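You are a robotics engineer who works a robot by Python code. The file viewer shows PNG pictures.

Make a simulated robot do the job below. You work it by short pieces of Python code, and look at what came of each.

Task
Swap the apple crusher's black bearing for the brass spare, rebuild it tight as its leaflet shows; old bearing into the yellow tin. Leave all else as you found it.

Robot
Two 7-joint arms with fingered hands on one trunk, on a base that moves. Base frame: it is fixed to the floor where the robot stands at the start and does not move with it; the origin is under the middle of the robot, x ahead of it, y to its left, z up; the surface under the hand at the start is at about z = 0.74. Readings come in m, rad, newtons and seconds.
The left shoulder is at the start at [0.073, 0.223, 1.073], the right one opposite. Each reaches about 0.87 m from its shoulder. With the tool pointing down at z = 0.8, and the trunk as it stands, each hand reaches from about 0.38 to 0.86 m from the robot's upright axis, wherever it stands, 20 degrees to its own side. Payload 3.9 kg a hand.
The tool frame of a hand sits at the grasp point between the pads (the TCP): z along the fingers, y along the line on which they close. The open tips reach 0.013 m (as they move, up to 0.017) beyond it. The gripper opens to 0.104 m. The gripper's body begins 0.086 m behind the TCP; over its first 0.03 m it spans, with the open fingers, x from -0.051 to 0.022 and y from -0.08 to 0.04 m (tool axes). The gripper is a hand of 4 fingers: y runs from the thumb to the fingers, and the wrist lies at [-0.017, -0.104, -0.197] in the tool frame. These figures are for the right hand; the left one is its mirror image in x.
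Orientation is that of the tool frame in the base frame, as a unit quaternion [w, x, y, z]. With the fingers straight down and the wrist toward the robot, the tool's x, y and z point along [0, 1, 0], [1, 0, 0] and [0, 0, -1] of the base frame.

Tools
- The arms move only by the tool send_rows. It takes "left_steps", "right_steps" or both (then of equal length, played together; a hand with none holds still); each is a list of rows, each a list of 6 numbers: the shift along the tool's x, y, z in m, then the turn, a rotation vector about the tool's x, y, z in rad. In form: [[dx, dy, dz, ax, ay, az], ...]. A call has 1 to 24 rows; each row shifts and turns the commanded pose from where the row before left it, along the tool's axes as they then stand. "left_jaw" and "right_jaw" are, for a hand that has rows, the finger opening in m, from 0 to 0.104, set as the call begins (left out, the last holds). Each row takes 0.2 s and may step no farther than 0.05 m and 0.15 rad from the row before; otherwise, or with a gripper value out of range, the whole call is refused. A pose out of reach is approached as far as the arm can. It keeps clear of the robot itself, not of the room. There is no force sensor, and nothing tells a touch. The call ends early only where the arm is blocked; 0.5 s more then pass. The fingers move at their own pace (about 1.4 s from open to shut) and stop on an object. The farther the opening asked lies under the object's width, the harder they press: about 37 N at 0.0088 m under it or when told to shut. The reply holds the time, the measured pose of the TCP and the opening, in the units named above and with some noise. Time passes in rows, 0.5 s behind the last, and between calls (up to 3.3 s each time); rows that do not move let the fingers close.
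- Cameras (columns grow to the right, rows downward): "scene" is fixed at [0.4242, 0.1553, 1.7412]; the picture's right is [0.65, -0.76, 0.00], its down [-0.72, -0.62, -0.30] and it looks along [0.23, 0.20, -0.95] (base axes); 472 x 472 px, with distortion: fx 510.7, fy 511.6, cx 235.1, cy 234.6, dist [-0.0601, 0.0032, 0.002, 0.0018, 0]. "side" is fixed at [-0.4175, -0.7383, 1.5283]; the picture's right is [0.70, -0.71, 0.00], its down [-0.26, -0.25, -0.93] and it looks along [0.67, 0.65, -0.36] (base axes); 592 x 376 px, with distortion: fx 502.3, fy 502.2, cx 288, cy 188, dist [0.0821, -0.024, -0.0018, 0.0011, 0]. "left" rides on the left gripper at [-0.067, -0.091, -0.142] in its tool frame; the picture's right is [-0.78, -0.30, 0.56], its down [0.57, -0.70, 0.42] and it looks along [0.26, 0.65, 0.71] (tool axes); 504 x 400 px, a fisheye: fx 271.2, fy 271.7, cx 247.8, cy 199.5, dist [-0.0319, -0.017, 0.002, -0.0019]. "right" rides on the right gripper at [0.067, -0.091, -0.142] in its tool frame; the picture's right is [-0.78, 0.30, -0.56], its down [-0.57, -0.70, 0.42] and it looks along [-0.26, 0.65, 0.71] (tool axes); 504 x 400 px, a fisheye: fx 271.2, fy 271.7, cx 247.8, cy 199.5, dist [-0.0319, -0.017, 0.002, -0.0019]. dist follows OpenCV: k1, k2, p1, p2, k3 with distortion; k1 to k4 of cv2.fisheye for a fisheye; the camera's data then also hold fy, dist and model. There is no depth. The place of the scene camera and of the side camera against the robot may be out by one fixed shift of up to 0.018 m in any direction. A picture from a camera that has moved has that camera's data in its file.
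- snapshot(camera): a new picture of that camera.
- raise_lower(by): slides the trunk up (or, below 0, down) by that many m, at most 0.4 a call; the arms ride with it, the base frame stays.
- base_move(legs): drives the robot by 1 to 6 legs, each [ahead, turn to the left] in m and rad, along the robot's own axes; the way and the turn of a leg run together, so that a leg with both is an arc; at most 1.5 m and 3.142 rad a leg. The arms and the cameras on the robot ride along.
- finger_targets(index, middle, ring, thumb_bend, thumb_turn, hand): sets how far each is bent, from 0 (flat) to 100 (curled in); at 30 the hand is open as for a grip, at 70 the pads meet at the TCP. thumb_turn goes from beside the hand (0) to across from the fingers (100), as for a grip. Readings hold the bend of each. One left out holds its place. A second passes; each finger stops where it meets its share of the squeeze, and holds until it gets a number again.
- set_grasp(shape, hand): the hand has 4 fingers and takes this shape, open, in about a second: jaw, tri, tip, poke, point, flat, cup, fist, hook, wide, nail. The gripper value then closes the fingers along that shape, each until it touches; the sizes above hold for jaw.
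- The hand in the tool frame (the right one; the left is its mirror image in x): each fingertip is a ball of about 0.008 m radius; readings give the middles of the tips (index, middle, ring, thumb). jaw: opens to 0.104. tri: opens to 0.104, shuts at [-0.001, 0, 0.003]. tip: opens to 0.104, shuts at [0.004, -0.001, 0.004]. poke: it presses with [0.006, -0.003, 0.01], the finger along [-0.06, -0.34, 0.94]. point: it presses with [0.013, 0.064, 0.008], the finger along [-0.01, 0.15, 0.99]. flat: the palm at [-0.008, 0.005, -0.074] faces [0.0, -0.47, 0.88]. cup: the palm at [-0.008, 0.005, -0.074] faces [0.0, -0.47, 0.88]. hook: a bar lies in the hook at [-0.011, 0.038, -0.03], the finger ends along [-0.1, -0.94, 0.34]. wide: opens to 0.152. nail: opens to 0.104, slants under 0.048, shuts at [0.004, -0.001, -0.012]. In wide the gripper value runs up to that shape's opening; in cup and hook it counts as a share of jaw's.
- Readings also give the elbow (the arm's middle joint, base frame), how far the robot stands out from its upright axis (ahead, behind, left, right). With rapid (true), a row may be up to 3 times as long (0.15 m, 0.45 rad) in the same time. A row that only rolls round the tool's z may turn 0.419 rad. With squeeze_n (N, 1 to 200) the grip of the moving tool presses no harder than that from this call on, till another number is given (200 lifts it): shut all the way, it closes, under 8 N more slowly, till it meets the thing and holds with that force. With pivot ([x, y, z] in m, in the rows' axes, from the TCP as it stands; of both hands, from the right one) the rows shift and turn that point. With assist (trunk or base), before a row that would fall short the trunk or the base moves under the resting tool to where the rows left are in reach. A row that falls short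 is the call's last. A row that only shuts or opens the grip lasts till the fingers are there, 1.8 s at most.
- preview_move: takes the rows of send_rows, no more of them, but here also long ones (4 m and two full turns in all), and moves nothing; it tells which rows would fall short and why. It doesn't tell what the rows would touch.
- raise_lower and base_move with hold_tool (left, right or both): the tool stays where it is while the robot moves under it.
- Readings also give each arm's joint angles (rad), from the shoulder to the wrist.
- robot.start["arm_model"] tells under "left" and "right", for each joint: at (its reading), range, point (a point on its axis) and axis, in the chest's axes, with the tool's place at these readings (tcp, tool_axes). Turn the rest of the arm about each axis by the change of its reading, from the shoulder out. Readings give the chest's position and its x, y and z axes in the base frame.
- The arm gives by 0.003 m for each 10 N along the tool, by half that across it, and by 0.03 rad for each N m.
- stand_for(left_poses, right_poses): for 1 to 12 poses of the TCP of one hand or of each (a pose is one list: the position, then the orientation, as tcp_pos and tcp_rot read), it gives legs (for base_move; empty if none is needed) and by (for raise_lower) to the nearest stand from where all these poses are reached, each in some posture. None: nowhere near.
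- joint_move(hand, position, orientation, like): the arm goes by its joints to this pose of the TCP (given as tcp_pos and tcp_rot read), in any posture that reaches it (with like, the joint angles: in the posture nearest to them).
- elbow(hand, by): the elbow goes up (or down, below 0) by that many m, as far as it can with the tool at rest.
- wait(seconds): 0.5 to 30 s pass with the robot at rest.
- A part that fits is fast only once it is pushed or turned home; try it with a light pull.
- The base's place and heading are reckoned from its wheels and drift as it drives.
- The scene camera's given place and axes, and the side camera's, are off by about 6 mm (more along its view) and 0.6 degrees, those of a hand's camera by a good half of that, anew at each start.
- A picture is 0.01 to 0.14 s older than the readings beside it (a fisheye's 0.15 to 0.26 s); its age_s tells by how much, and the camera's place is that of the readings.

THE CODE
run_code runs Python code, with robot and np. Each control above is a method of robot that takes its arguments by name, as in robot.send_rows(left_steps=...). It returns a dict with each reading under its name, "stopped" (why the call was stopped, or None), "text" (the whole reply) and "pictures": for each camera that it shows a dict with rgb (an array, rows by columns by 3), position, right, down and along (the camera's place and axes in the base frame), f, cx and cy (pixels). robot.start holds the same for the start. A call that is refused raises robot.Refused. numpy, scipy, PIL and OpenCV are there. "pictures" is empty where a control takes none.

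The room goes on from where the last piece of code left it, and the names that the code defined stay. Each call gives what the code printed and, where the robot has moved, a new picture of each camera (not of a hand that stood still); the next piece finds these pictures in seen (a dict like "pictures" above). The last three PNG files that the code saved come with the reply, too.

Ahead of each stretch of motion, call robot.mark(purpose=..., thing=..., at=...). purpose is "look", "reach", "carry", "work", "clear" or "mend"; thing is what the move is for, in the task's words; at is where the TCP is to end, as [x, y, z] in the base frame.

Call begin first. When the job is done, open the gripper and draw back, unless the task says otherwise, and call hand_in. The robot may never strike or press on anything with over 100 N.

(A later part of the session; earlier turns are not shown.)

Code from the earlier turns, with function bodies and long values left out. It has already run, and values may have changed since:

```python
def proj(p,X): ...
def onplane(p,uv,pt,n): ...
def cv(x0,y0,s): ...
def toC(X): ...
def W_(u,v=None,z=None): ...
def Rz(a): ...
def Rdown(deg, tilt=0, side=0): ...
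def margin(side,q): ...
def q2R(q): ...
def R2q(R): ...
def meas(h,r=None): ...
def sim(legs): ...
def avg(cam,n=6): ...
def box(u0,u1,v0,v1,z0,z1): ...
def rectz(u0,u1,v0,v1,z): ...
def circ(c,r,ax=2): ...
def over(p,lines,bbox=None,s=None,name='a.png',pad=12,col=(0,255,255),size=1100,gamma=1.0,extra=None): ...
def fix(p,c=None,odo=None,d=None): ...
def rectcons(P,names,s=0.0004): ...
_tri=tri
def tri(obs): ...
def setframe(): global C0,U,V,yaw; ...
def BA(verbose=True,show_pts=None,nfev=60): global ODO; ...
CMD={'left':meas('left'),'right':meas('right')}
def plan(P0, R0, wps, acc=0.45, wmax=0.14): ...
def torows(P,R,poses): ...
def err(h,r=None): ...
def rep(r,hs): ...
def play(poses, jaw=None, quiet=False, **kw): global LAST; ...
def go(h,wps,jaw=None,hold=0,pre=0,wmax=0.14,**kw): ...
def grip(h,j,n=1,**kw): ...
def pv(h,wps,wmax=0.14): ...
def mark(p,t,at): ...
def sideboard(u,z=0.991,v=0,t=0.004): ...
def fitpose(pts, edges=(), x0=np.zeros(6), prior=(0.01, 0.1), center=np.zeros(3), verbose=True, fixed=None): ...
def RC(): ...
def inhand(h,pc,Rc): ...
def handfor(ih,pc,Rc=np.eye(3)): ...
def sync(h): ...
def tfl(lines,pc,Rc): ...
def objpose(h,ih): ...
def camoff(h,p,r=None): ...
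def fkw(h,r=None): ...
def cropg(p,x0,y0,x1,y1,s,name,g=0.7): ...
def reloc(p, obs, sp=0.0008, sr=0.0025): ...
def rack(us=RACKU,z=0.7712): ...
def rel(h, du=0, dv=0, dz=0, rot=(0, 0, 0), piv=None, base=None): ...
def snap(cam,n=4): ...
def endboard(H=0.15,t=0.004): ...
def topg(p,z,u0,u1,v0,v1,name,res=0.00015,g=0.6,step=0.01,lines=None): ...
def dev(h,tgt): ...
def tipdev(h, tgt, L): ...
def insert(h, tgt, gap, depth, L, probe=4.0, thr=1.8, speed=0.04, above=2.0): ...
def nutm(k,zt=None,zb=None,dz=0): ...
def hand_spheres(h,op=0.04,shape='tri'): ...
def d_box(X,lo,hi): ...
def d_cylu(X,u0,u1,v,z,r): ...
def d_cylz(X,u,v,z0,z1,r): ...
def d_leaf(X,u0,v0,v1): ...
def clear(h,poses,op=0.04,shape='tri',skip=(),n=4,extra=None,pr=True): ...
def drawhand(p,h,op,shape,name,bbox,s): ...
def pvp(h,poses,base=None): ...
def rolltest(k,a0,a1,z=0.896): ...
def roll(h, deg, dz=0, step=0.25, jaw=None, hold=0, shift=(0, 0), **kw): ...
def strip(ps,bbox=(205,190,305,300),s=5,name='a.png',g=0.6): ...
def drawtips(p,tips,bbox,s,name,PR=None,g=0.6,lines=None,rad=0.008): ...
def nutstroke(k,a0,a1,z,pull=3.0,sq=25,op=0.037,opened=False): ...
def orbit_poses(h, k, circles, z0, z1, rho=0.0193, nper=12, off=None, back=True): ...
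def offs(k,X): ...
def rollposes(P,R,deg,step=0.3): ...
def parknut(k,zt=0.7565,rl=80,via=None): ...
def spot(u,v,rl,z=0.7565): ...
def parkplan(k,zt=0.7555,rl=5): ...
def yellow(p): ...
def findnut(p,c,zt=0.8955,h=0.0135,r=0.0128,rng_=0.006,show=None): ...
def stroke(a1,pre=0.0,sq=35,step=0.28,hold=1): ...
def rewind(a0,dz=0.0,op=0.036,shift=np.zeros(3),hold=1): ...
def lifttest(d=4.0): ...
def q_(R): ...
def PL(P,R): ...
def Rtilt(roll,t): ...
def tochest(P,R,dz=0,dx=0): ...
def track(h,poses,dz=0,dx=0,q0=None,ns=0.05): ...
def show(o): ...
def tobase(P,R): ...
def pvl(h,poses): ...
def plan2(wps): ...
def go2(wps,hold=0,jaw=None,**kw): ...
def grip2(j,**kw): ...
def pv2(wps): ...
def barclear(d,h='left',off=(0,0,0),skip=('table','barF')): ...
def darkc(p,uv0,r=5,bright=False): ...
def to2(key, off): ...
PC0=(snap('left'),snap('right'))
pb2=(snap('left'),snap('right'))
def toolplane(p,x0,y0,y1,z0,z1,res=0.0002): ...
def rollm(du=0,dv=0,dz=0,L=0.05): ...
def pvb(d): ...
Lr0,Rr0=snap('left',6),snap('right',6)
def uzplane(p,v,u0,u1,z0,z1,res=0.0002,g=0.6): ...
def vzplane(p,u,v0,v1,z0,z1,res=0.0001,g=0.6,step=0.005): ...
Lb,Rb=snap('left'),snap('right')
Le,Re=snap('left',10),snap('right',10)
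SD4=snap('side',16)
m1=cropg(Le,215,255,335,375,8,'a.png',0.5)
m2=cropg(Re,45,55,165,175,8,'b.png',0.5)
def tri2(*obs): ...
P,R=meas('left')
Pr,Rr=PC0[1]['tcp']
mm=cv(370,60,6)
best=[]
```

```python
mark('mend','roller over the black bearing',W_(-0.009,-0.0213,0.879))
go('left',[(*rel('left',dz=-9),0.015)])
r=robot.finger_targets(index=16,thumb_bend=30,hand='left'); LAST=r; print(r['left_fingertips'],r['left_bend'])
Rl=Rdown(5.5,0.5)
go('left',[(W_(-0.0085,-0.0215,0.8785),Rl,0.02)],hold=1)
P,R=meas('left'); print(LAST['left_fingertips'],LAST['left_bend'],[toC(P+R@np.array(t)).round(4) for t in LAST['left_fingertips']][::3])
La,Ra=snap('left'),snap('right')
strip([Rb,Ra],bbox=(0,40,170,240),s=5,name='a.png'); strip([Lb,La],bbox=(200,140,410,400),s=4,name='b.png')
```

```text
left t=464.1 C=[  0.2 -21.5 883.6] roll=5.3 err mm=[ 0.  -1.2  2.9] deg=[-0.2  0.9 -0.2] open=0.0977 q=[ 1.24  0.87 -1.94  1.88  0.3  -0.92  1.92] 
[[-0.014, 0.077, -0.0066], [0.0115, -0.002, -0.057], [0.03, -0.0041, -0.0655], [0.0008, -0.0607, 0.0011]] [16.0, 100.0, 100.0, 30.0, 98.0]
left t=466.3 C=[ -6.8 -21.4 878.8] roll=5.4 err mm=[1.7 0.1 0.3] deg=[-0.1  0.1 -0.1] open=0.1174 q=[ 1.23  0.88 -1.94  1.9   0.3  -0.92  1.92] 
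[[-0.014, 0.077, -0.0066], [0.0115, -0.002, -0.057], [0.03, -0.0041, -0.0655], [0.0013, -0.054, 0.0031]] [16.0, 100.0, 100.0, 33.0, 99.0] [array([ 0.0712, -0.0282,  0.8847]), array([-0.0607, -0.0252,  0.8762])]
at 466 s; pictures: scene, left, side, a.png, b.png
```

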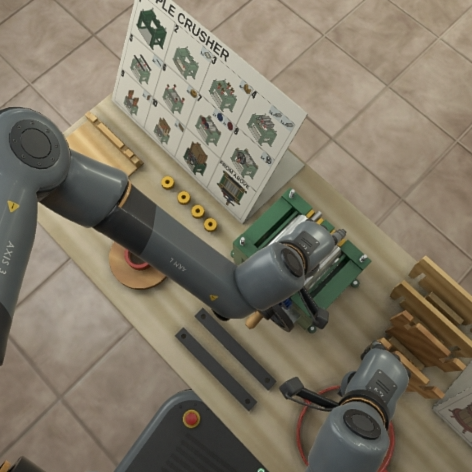

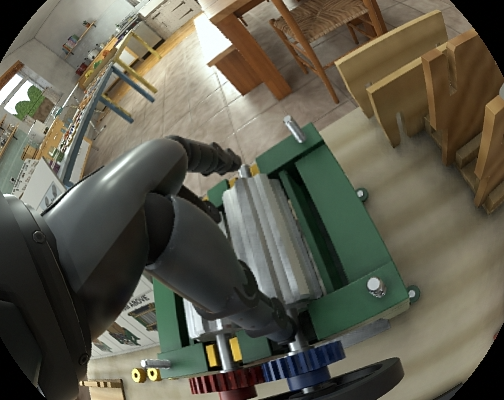

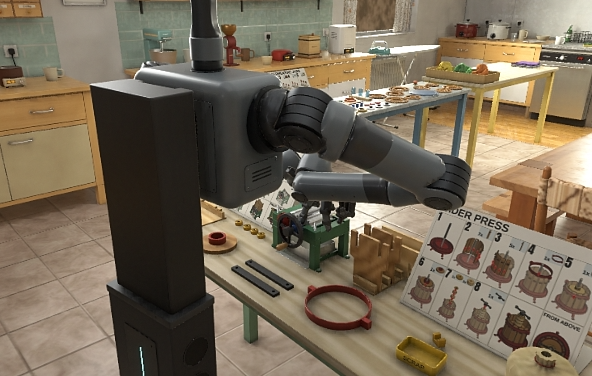

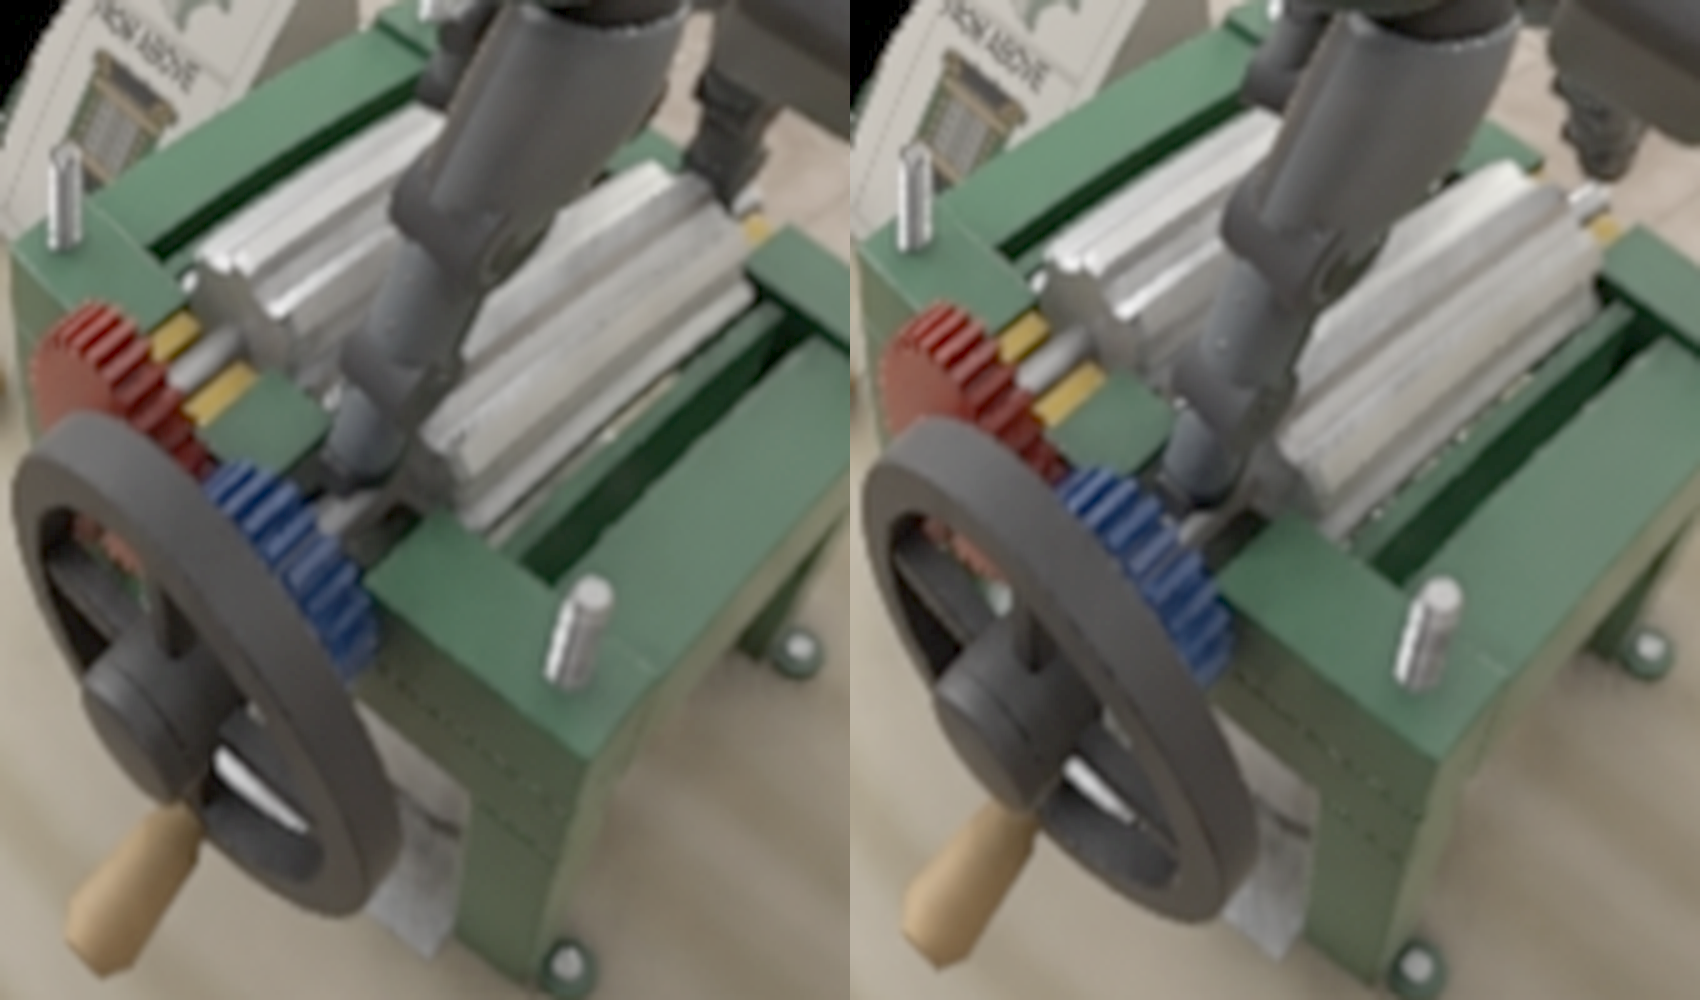

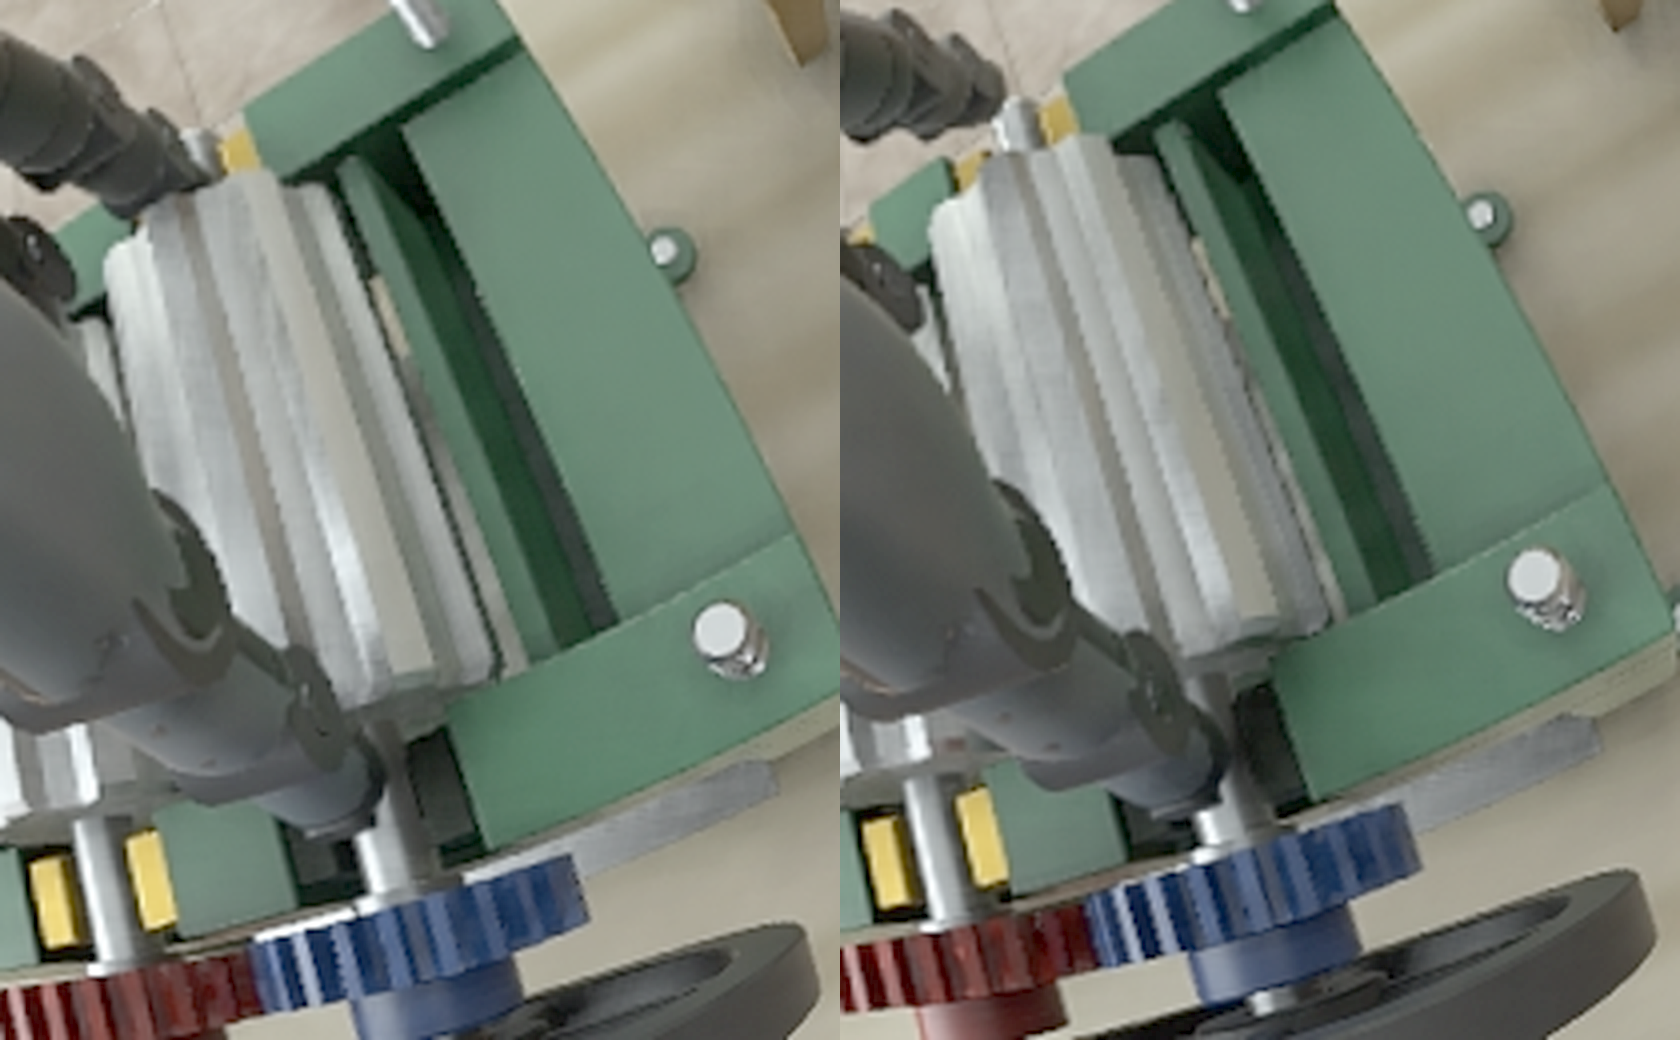

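```python
go('left',[(*rel('left',dz=1.0,du=-1.5),0.01)],quiet=True)
r=robot.finger_targets(index=65,thumb_bend=65,hand='left'); LAST=r
P,R=meas('left'); print(err('left'),LAST['left_opening'],LAST['left_fingertips'],LAST['left_bend'],[toC(P+R@np.array(t)).round(4) for t in LAST['left_fingertips']][::3])
r=robot.wait(seconds=0.8); LAST=r
P,R=meas('left'); print(err('left'),LAST['left_opening'],LAST['left_fingertips'],LAST['left_bend'],[toC(P+R@np.array(t)).round(4) for t in LAST['left_fingertips']][::3])
Lb,Rb=snap('left'),snap('right')
strip([Ra,Rb],bbox=(0,40,170,240),s=5,name='a.png'); strip([La,Lb],bbox=(200,140,410,400),s=4,name='b.png')
```

```text
(array([-4.8866,  0.7187,  1.6   ]), array([-0.1725,  0.1335, -0.3057])) 0.0973 [[-0.0138, 0.0728, -0.0042], [0.0115, -0.002, -0.057], [0.03, -0.0041, -0.0655], [-0.0001, -0.0398, 0.0052]] [19.0, 100.0, 100.0, 54.0, 99.0] [array([ 0.0589, -0.0279,  0.8845]), array([-0.0546, -0.0245,  0.8764])]
(array([-5.0531,  0.3036,  1.7   ]), array([-0.1437, -0.1894, -0.3057])) 0.0973 [[-0.0138, 0.0728, -0.0042], [0.0115, -0.002, -0.057], [0.03, -0.0041, -0.0655], [-0.0012, -0.0388, 0.004]] [19.0, 100.0, 100.0, 54.0, 99.0] [array([ 0.0587, -0.0283,  0.885 ]), array([-0.0536, -0.0259,  0.8774])]
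at 469 s; pictures: scene, left, side, a.png, b.png
```

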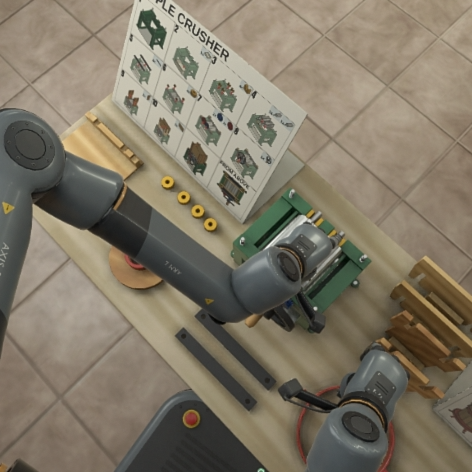

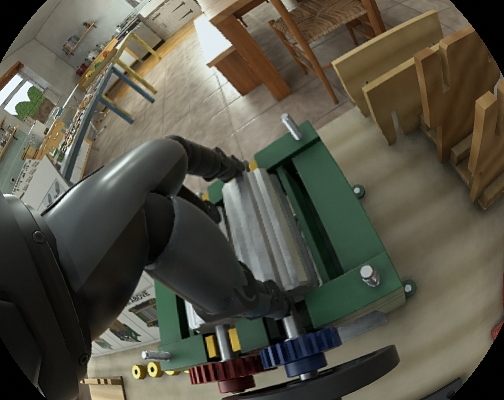

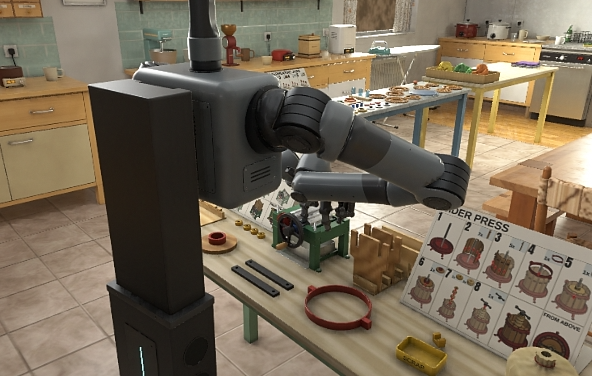

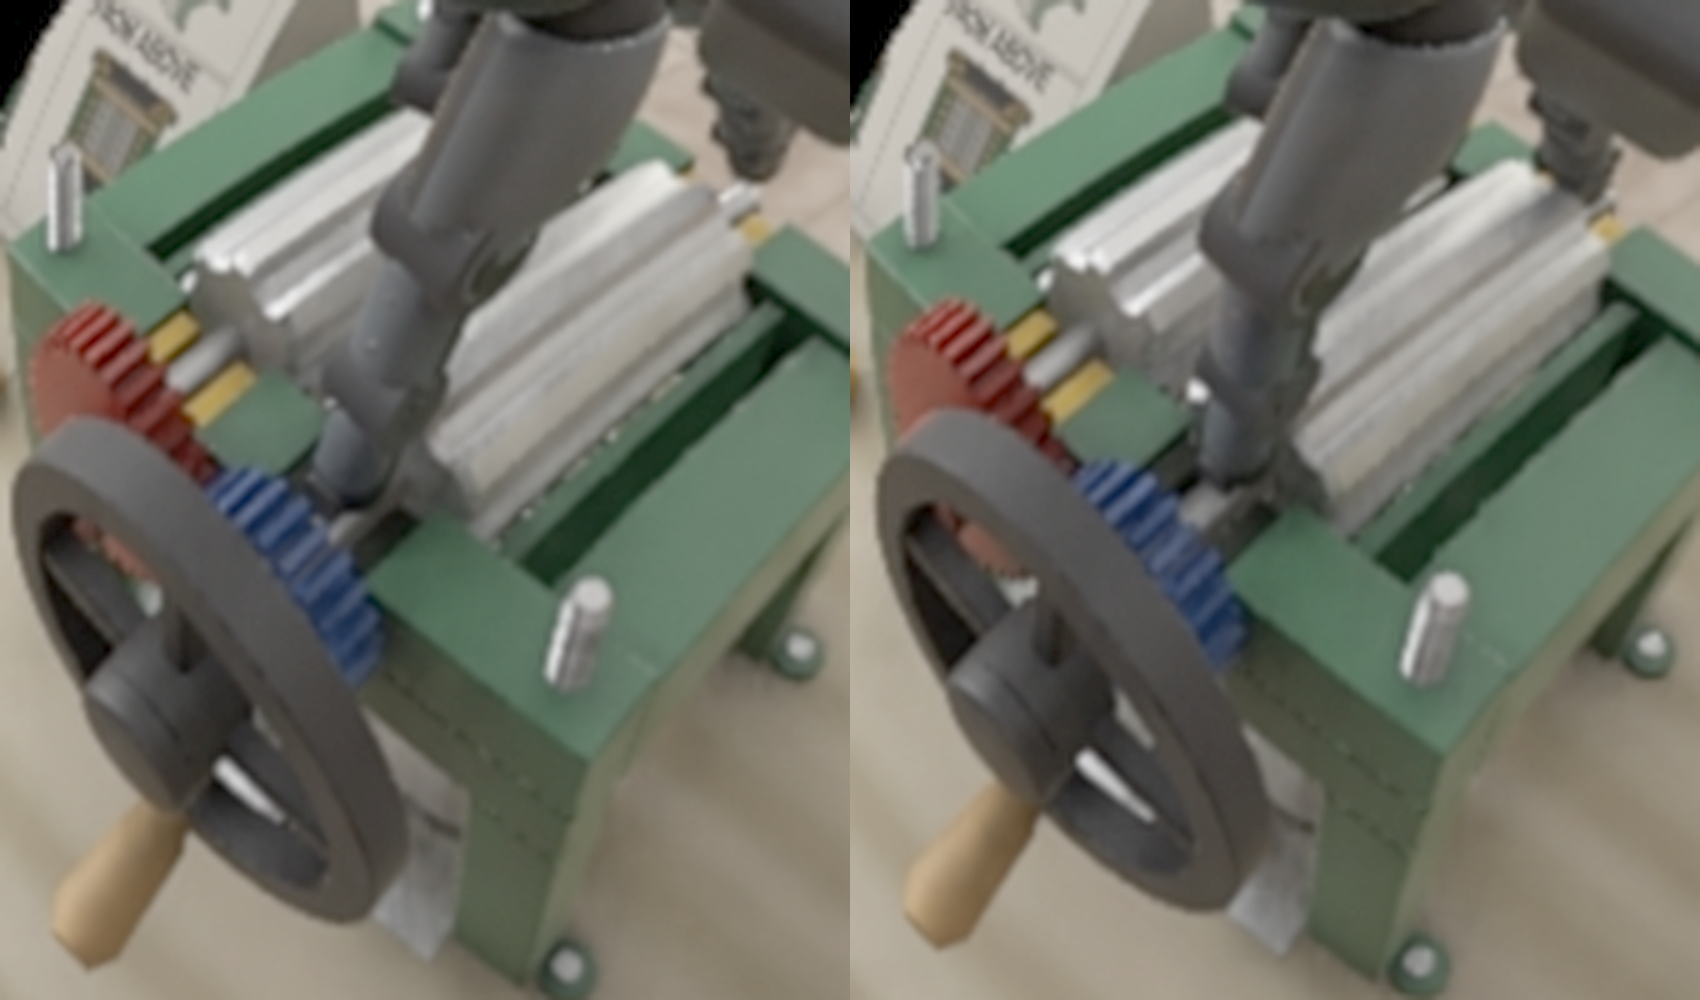

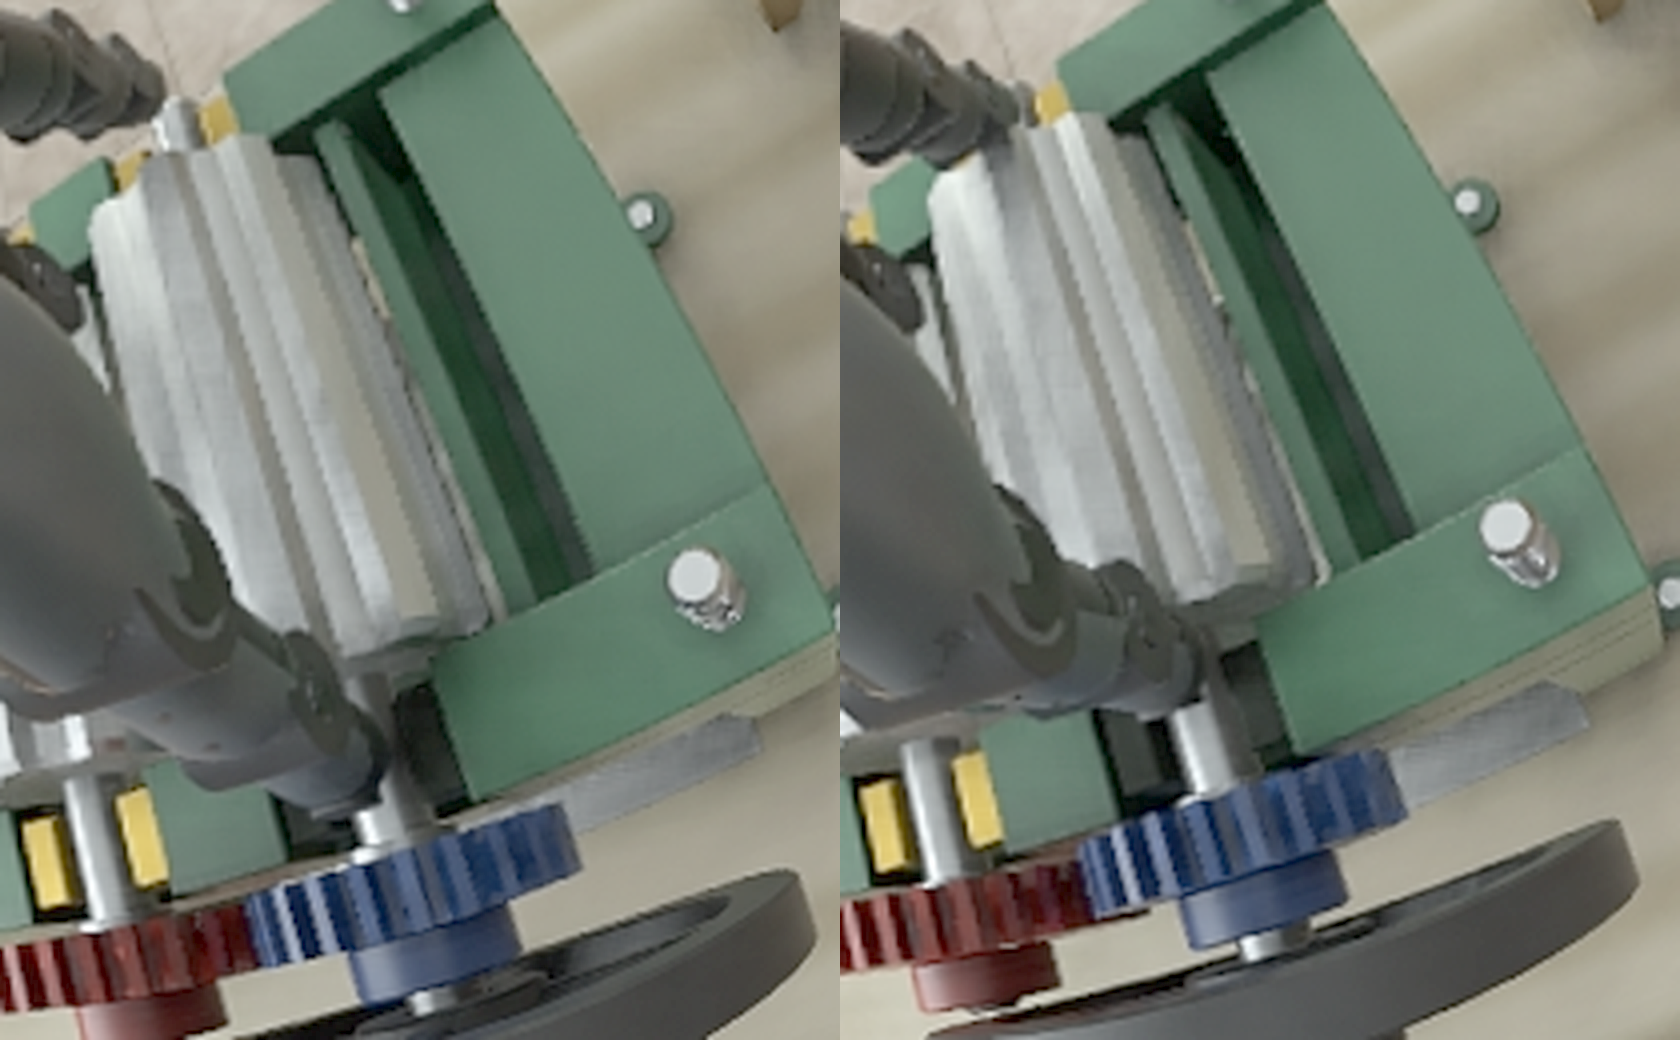

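```python
def tips(h='left'):
    P,R=meas(h); t=LAST[h+'_fingertips']; print('err',err(h)[0].round(1),'open',LAST[h+'_opening'],'idx',t[0],'th',t[3],LAST[h+'_bend'],[toC(P+R@np.array(x)).round(4) for x in t][::3])
r=robot.finger_targets(index=20,thumb_bend=32,hand='left'); LAST=r; tips()
Rl=Rdown(5.5,0.0)
go('left',[(W_(-0.0035,-0.0215,0.8800),Rl,0.02)],quiet=True); tips()
r=robot.finger_targets(index=60,hand='left'); LAST=r; tips()
r=robot.finger_targets(thumb_bend=60,hand='left'); LAST=r; tips()
Lb,Rb=snap('left'),snap('right')
strip([Ra,Rb],bbox=(0,40,170,240),s=5,name='a.png'); strip([La,Lb],bbox=(200,140,410,400),s=4,name='b.png')
```

```text
err [ 0.3 -0.3 -0.4] open 0.1182 idx [-0.0139, 0.0739, -0.0044] th [0.0024, -0.06, 0.0014] [20.0, 100.0, 100.0, 11.0, 99.0] [array([ 0.0652, -0.0287,  0.8828]), array([-0.0697, -0.025 ,  0.8783])]
err [-0.  -0.6 -0.3] open 0.1176 idx [-0.0139, 0.0739, -0.0044] th [0.0014, -0.0589, 0.0012] [20.0, 100.0, 100.0, 31.0, 99.0] [array([ 0.0713, -0.029 ,  0.8843]), array([-0.0623, -0.0262,  0.8783])]
err [ 6.1 -1.1  0.4] open 0.0996 idx [-0.0113, 0.0503, 0.0047] th [0.0013, -0.0641, -0.0002] [37.0, 100.0, 100.0, 30.0, 99.0] [array([ 0.0538, -0.029 ,  0.8761]), array([-0.0613, -0.0274,  0.8801])]
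err [3.  0.9 0.5] open 0.0963 idx [-0.0119, 0.0528, 0.0042] th [0.0011, -0.0573, 0.0011] [35.0, 100.0, 100.0, 38.0, 99.0] [array([ 0.0532, -0.0275,  0.8765]), array([-0.0576, -0.0248,  0.8792])]
at 473 s; pictures: scene, left, side, a.png, b.png
```

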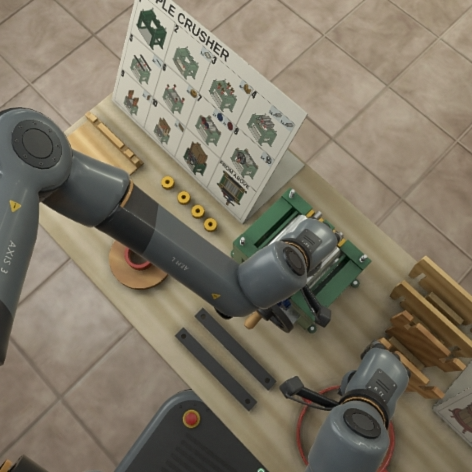

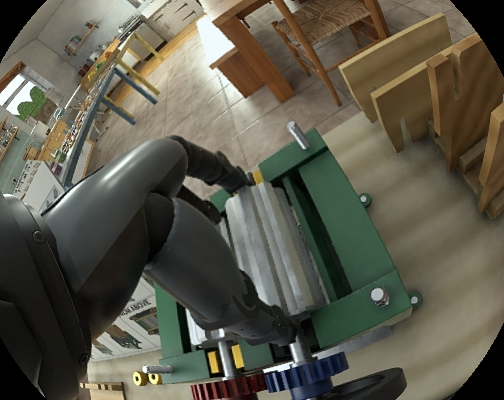

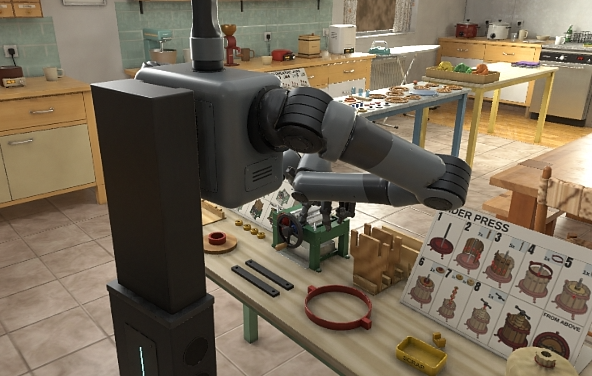

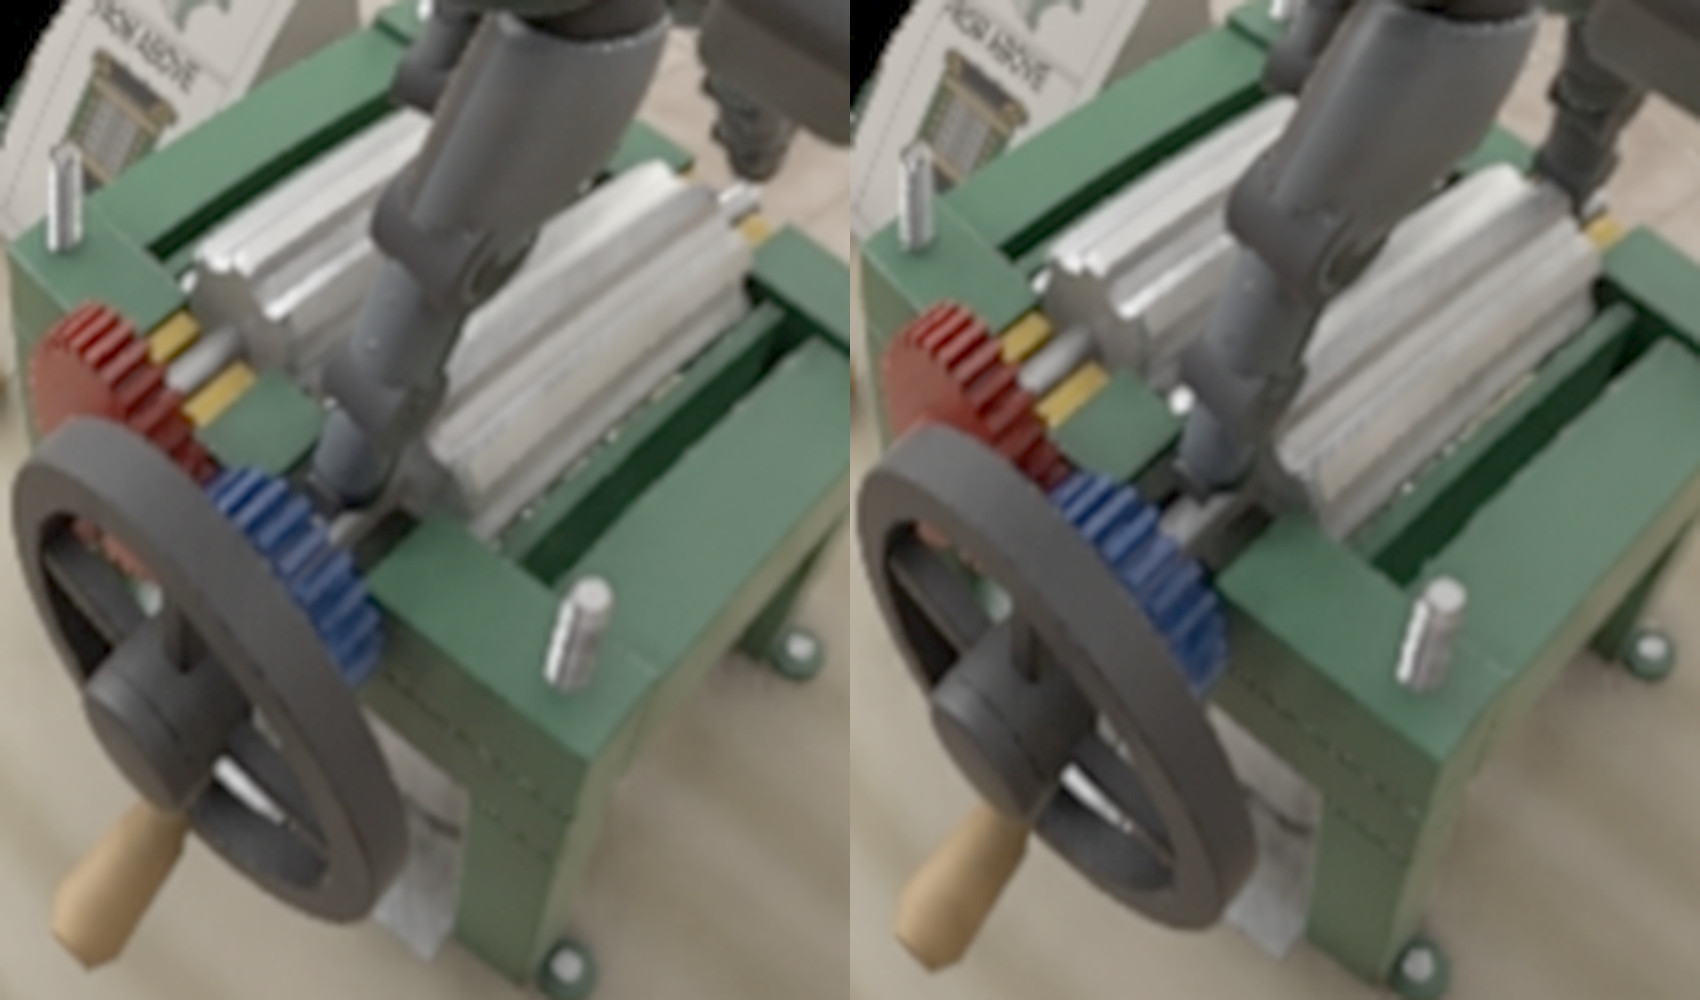

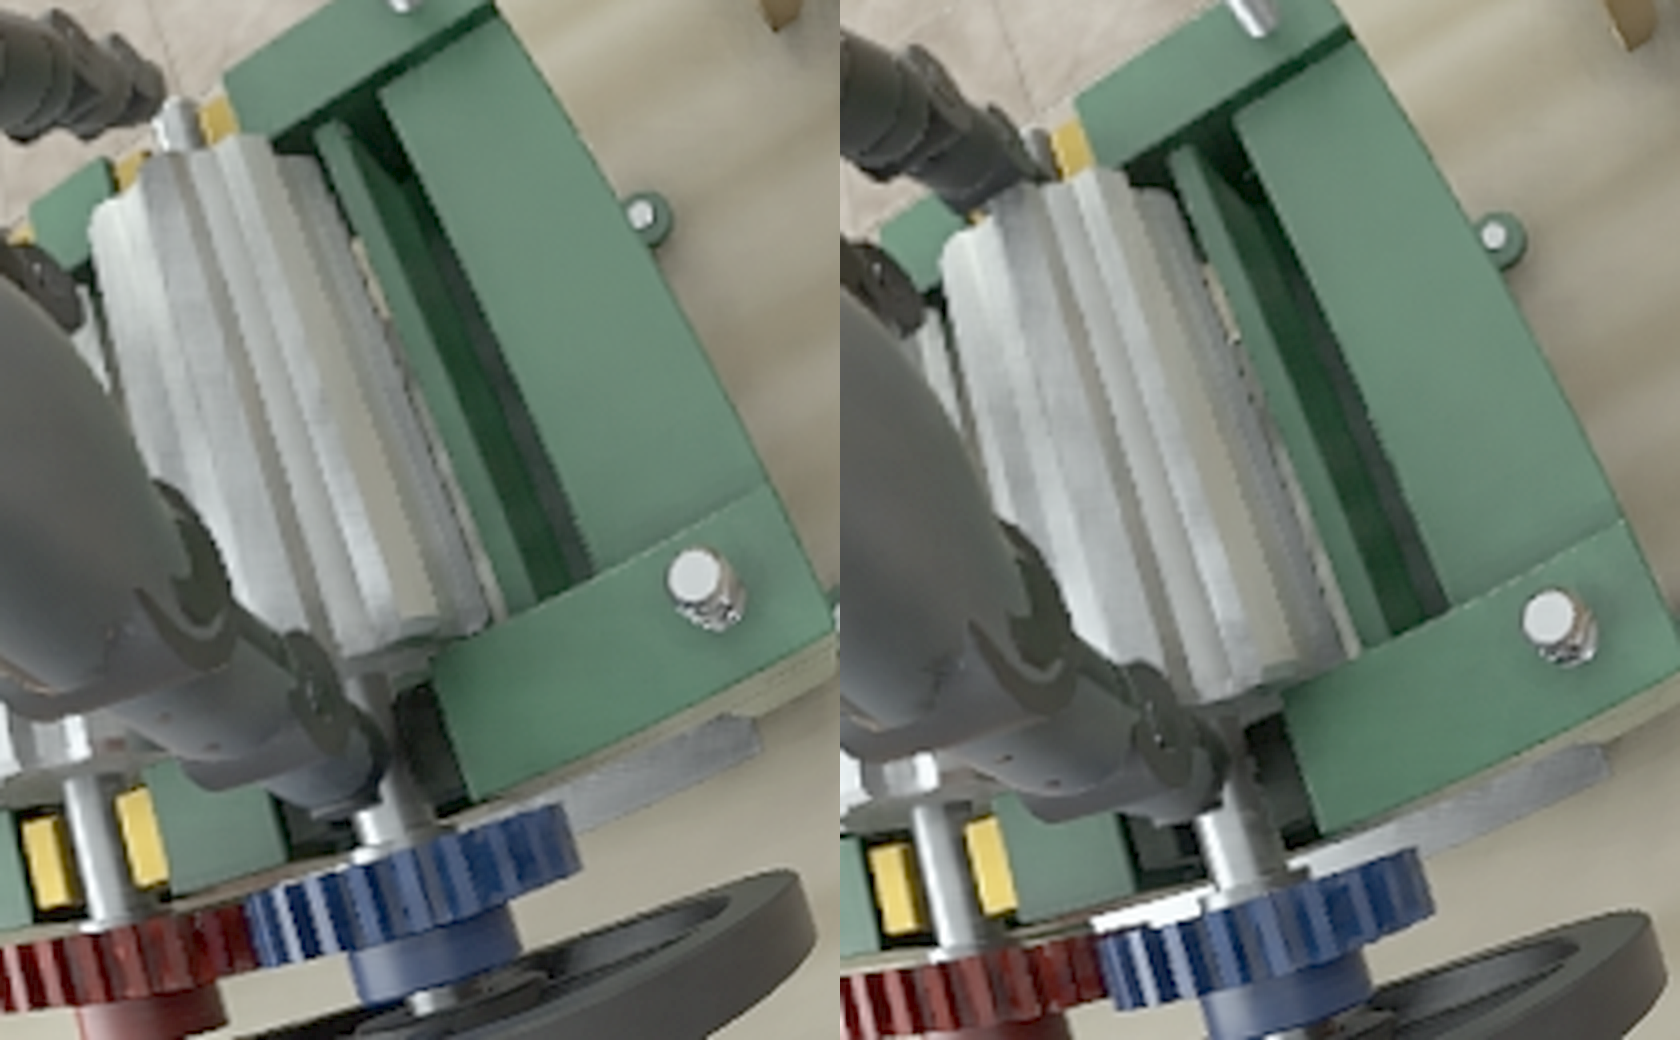

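```python
go('left',[(*rel('left',du=5.5),0.015)],quiet=True); tips()
Lb,Rb=snap('left'),snap('right'); ROLG=(CMD['left'],meas('left'))
mark('carry','roller over the black bearing',W_(-0.135,0.47,0.83))
go('left',[(*rel('left',dz=10),0.012)],hold=2); tips()
Lc,Rc_=snap('left'),snap('right')
strip([Rb,Rc_],bbox=(0,40,170,240),s=5,name='a.png'); strip([Lb,Lc],bbox=(200,140,410,400),s=4,name='b.png')
```

```text
err [-1.4 -0.2 -0.7] open 0.0969 idx [-0.012, 0.052, 0.0039] th [0.0021, -0.0588, 0.0007] [36.0, 100.0, 100.0, 37.0, 99.0] [array([ 0.0535, -0.0288,  0.8755]), array([-0.0581, -0.0251,  0.8784])]
left t=475.2 C=[  2.7 -21.3 888.9] roll=5.4 err mm=[ 0.7  0.2 -1.1] deg=[ 0.  -0.5 -0.1] open=0.0960 q=[ 1.25  0.87 -1.94  1.89  0.3  -0.92  1.92] 
err [ 0.7  0.2 -1.1] open 0.096 idx [-0.0112, 0.05, 0.0043] th [0.0008, -0.0586, 0.0009] [36.0, 100.0, 100.0, 37.0, 99.0] [array([ 0.0536, -0.0278,  0.885 ]), array([-0.0557, -0.026 ,  0.8875])]
at 475 s; pictures: scene, left, side, a.png, b.png
```

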